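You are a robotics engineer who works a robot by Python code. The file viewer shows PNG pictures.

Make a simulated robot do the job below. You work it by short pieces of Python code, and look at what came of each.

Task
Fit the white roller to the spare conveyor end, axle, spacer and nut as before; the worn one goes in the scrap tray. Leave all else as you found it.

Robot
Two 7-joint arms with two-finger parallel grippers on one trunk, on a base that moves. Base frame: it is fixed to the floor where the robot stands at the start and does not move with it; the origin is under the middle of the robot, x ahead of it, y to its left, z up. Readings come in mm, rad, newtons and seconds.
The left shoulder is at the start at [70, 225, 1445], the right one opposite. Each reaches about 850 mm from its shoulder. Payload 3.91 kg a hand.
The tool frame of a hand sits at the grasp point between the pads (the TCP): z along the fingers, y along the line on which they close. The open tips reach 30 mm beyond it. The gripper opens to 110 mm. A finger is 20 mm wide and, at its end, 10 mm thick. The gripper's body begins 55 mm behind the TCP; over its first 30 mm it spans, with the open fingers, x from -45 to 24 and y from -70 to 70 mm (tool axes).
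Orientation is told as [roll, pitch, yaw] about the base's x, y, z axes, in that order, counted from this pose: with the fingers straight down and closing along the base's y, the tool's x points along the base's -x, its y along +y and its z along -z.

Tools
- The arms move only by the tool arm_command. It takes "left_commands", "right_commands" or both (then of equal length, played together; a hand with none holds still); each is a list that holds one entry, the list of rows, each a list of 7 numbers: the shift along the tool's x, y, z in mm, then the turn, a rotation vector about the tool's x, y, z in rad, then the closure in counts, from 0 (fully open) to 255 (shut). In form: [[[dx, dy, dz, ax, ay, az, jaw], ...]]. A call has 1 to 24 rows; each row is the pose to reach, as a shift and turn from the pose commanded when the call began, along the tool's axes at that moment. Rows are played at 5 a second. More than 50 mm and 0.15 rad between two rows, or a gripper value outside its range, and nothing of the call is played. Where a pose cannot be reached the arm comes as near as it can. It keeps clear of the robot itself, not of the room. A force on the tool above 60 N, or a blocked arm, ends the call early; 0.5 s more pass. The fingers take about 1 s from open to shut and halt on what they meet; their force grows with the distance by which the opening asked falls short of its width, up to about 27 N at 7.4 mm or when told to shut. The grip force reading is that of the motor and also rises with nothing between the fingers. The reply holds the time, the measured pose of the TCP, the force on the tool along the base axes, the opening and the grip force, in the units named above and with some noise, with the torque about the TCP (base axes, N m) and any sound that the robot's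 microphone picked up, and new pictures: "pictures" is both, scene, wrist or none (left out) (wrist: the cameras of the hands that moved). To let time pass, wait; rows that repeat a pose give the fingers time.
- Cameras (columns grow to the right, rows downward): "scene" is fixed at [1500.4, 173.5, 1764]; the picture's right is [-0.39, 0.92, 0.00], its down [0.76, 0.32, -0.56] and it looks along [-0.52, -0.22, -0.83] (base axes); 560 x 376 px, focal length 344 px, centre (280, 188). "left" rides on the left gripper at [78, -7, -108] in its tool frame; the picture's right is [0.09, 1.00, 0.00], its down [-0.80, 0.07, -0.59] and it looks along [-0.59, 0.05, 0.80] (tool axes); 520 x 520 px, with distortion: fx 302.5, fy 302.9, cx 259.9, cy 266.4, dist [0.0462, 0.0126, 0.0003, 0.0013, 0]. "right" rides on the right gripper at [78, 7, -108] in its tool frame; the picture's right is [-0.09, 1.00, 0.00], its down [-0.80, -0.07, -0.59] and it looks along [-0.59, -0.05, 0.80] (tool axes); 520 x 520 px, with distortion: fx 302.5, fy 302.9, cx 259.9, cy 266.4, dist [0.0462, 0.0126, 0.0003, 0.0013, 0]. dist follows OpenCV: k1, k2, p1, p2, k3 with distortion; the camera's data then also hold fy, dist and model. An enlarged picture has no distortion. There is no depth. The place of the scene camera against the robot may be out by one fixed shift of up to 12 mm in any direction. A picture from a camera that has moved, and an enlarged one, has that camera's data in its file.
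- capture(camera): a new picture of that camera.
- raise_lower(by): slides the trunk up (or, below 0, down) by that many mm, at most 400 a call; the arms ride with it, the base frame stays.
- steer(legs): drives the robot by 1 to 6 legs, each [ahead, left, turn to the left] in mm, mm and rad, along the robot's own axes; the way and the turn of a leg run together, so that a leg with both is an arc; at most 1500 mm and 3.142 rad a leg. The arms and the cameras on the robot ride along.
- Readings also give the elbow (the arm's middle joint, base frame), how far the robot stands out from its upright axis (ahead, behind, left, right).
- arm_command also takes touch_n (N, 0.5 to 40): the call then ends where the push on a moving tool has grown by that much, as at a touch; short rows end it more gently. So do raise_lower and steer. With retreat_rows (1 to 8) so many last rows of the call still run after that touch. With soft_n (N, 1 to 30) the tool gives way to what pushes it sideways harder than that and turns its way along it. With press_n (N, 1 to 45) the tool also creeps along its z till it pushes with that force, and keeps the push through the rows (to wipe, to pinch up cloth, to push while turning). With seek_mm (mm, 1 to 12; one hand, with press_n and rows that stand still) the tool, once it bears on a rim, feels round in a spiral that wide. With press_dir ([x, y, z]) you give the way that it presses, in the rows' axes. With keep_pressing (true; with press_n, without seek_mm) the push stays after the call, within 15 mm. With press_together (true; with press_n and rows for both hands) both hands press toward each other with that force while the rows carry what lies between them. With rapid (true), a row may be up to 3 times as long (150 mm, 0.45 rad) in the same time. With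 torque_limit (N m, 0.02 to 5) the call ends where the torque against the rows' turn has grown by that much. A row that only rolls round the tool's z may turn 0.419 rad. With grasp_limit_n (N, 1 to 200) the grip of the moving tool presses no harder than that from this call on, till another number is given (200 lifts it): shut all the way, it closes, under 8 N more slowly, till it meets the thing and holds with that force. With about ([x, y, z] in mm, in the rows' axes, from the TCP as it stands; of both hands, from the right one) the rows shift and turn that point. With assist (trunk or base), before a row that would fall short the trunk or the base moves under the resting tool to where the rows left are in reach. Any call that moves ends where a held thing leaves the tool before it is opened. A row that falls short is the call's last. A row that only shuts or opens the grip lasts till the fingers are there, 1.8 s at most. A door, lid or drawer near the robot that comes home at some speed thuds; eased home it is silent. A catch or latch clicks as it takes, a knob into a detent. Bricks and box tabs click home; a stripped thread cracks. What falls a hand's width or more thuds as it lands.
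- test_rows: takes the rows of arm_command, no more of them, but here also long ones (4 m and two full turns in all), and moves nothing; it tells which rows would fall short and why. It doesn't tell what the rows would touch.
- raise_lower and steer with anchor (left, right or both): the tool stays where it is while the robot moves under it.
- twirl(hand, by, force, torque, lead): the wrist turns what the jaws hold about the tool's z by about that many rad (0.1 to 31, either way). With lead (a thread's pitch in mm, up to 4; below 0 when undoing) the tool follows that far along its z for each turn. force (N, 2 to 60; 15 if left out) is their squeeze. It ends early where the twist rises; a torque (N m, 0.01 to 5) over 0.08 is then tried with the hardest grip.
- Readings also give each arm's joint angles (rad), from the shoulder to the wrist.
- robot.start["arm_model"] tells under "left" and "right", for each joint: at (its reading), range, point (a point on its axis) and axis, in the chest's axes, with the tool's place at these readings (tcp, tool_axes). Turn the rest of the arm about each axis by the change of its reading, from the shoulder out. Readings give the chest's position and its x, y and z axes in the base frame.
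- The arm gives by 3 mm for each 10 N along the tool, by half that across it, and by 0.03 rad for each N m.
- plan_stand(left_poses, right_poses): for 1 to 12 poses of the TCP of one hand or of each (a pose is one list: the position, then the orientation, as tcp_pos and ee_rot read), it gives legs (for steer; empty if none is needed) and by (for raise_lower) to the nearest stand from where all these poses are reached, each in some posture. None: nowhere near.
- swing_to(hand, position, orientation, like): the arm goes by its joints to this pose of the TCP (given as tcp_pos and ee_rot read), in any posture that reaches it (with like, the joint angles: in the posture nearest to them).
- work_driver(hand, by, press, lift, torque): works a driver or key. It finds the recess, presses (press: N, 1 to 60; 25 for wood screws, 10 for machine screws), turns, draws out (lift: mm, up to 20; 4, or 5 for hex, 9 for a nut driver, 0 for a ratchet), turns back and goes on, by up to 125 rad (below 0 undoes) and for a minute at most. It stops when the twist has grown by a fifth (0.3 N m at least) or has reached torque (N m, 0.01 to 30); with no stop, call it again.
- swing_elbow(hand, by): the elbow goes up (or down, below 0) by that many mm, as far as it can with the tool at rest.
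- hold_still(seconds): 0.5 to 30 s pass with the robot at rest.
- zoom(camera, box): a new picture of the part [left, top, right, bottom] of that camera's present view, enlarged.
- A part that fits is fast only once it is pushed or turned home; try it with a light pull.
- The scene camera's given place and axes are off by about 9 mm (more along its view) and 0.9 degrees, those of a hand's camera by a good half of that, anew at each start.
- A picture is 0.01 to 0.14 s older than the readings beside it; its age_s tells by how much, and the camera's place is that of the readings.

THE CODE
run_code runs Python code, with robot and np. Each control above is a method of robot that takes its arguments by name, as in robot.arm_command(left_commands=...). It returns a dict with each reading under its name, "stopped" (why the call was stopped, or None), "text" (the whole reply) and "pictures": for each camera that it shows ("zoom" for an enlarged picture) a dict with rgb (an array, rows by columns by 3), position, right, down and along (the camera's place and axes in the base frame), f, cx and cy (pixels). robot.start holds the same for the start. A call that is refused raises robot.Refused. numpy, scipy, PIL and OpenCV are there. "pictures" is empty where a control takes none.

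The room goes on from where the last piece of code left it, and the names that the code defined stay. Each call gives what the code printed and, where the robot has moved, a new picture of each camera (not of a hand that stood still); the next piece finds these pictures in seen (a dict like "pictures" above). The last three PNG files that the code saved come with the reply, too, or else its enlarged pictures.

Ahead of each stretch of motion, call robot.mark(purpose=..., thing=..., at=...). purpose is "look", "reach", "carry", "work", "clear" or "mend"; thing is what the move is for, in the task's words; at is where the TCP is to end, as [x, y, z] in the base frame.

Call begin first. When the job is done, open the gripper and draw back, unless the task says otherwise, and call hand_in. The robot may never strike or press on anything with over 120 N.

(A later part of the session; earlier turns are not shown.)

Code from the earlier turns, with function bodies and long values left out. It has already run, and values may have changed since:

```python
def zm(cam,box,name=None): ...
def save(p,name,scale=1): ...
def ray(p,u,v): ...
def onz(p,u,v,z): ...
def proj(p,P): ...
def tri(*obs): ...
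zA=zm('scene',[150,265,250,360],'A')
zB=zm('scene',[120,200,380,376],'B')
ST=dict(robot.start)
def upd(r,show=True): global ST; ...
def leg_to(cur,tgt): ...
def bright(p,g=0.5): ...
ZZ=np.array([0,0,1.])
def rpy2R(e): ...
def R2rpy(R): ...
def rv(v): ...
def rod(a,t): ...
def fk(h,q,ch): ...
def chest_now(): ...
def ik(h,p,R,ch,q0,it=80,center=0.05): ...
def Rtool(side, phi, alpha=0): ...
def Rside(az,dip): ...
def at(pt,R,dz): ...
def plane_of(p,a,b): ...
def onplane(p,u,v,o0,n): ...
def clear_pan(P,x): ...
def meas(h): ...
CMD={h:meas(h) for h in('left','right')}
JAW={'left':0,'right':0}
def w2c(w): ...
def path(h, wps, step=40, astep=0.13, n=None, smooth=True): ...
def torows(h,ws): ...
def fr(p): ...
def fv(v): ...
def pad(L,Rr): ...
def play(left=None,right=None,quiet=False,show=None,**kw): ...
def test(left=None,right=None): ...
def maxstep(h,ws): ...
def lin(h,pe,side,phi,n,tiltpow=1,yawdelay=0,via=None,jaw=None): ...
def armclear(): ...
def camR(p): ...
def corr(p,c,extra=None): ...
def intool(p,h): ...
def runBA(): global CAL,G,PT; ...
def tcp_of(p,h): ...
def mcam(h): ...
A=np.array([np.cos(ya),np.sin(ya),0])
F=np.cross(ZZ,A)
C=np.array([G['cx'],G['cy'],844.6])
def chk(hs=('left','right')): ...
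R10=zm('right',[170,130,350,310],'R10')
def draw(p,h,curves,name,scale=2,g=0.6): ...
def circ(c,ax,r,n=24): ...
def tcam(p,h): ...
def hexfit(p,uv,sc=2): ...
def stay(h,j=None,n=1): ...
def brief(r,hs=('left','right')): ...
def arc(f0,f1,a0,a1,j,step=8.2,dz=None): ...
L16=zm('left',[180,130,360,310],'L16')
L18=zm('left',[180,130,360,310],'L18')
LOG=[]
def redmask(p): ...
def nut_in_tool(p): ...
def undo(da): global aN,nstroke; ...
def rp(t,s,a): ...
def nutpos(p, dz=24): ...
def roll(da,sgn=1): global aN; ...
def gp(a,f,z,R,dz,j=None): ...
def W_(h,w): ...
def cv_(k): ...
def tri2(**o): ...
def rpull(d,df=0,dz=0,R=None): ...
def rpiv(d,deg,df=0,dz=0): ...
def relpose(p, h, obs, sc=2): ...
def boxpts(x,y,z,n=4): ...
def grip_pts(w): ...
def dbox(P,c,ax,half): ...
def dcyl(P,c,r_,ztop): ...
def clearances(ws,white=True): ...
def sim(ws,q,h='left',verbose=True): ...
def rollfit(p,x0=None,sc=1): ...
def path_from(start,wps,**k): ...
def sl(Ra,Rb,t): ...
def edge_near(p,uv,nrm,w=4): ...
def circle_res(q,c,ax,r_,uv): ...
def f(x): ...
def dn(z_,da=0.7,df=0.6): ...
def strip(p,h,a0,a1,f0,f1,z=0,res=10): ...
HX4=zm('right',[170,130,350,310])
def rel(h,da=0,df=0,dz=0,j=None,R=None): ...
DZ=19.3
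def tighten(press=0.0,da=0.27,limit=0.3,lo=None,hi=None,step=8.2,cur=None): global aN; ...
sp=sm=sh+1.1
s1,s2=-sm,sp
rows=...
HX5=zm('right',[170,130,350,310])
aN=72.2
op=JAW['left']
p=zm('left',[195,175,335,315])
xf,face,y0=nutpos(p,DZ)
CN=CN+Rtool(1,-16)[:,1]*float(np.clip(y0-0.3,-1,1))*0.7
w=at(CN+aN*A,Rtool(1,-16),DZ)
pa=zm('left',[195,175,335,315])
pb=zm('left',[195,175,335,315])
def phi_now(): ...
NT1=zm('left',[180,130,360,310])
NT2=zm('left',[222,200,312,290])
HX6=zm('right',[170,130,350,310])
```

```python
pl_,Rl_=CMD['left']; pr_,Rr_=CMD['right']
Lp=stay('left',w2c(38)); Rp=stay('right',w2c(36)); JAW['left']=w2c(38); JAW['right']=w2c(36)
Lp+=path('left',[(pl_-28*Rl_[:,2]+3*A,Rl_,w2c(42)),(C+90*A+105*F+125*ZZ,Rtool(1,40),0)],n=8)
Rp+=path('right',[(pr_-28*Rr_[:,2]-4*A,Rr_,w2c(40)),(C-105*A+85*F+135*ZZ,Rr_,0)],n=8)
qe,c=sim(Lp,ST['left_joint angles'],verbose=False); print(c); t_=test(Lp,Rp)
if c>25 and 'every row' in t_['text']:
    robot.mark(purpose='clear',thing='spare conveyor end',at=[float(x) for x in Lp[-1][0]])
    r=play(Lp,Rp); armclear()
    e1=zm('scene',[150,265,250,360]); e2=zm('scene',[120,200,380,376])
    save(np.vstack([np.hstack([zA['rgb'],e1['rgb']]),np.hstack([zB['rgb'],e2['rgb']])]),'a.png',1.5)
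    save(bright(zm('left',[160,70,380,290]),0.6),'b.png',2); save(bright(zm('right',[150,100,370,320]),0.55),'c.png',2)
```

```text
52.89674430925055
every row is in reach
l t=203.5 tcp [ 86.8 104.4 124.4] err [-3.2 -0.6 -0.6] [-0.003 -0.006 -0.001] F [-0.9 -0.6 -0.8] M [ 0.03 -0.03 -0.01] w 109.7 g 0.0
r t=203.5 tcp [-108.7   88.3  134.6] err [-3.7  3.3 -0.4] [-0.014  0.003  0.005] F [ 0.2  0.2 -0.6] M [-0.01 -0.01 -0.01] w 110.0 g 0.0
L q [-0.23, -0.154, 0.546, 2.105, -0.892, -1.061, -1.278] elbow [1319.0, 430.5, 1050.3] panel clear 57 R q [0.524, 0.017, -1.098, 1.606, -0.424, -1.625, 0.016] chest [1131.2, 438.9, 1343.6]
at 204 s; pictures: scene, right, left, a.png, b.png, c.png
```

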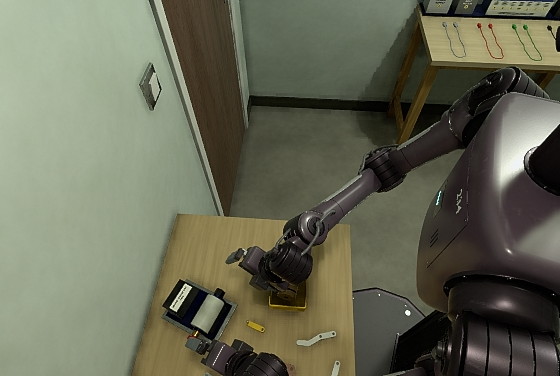

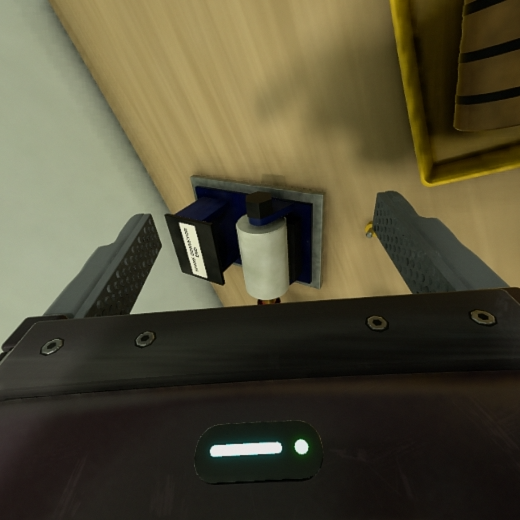

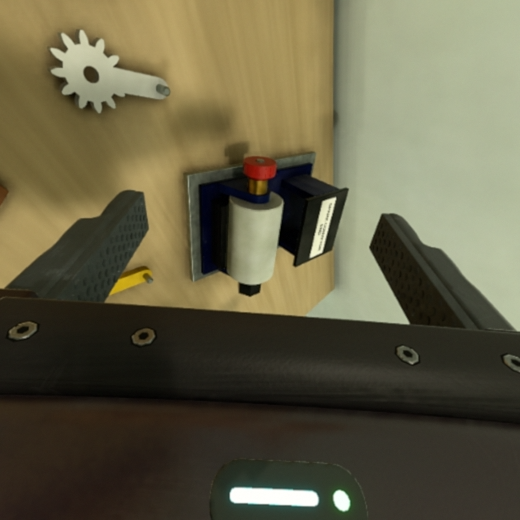

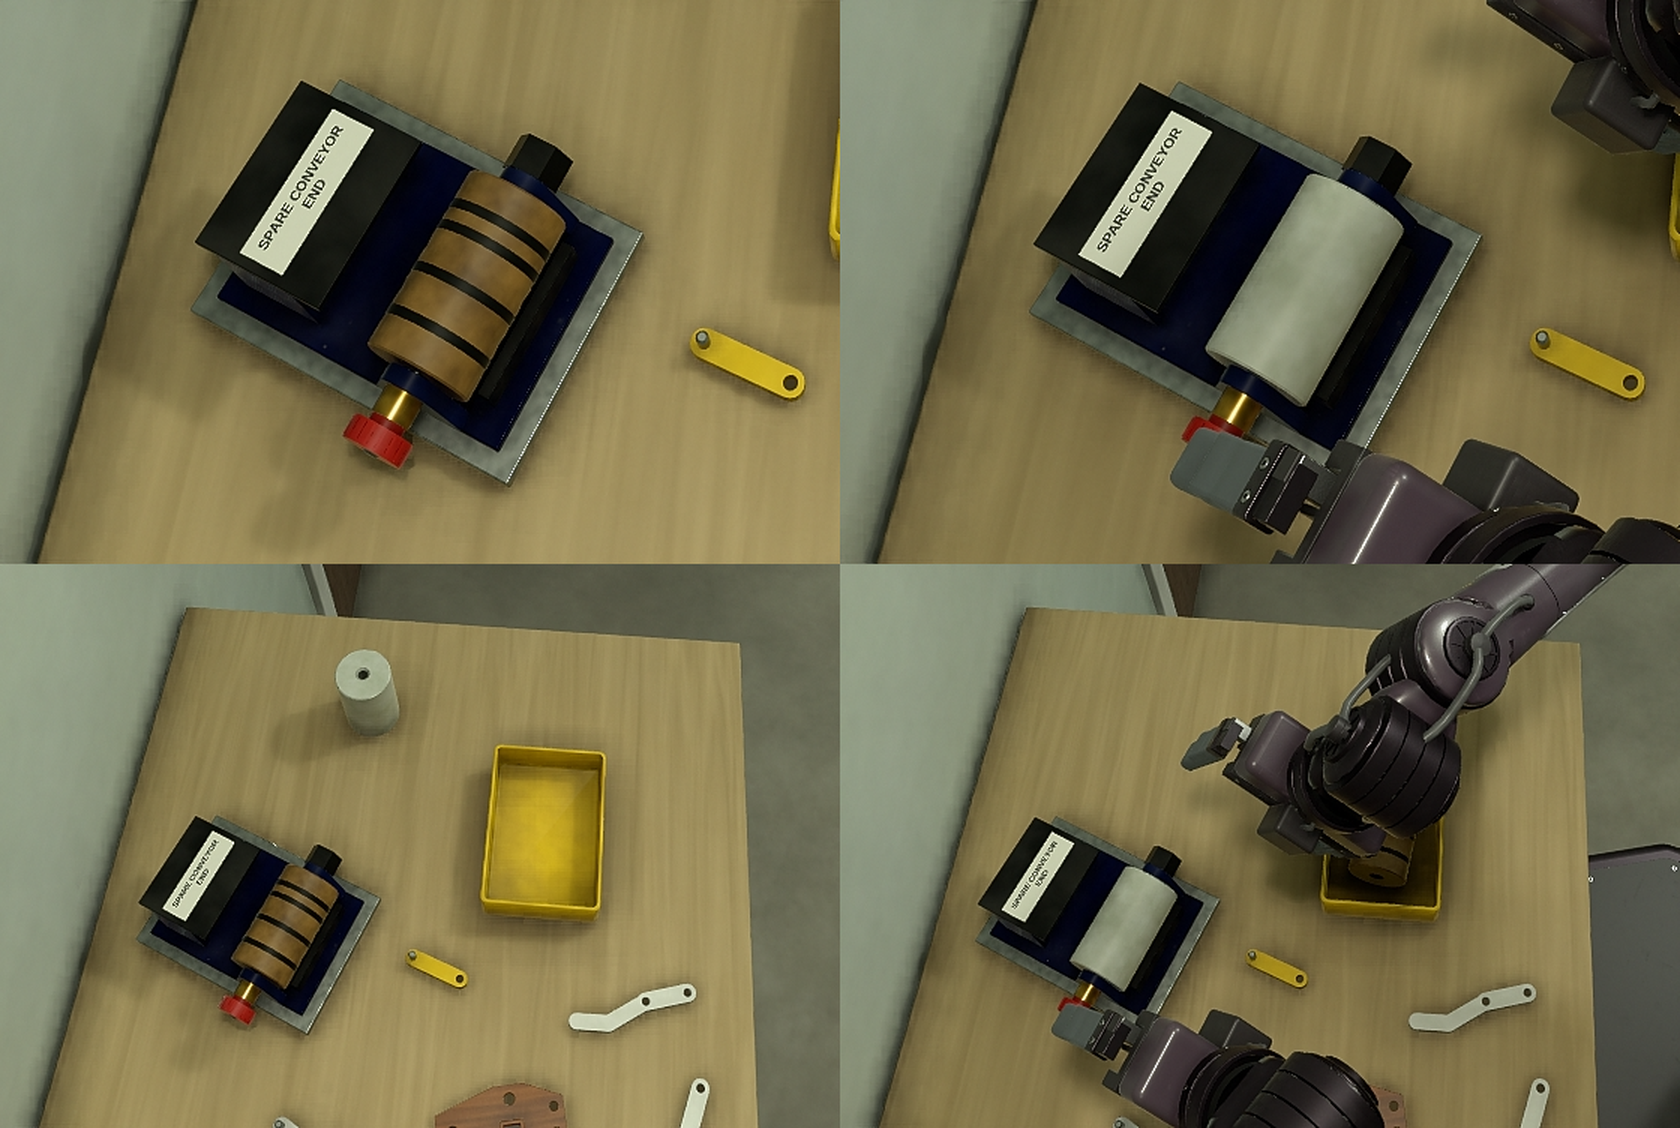

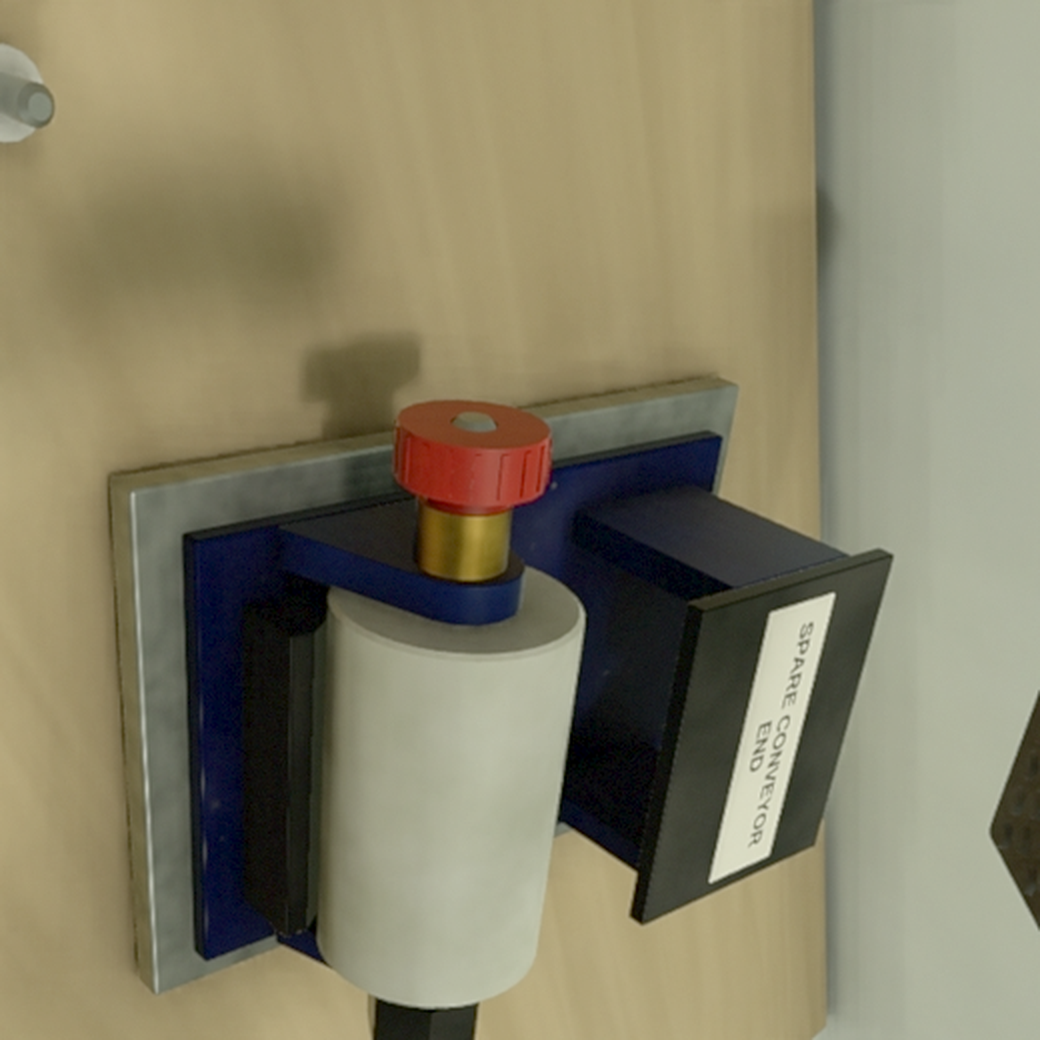

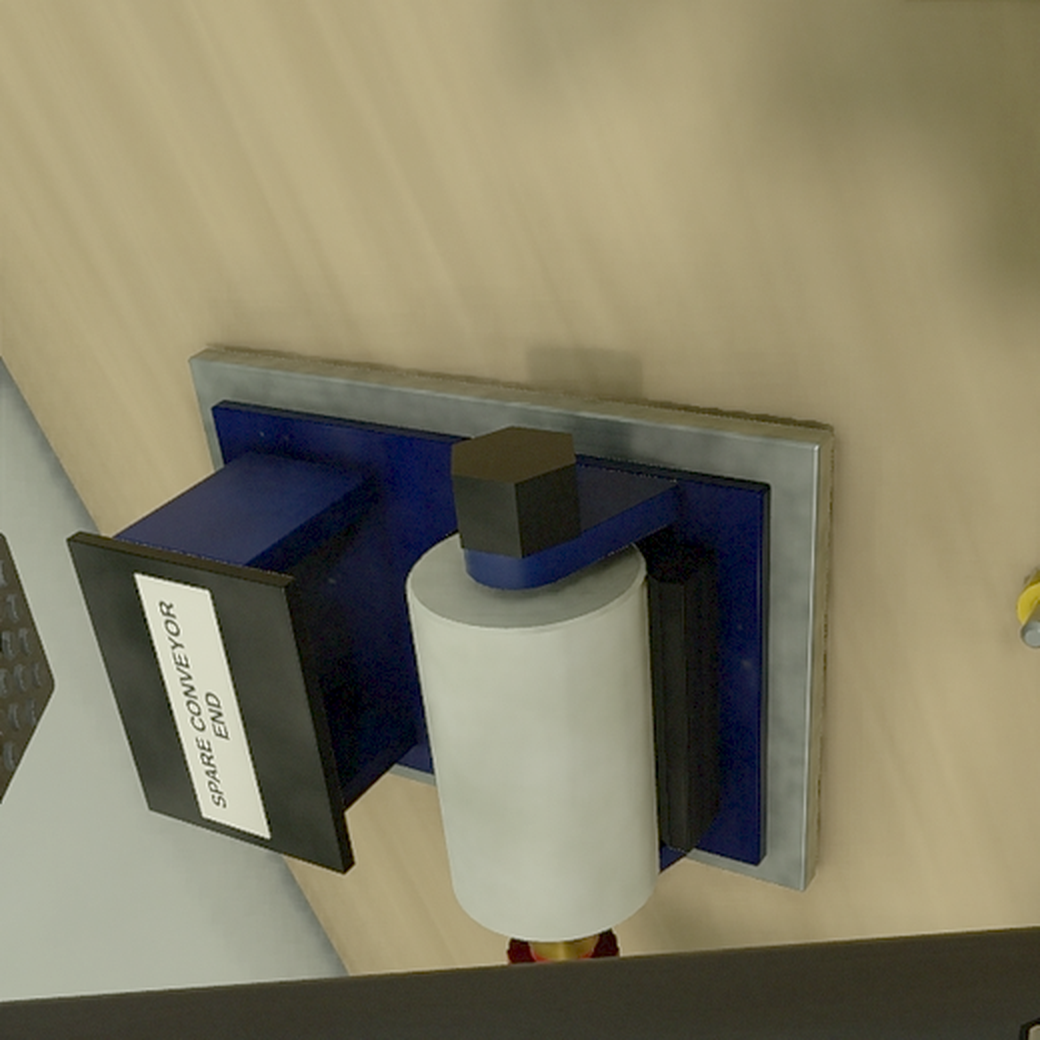

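Request:
hand_in()

```text
Handed in.
```

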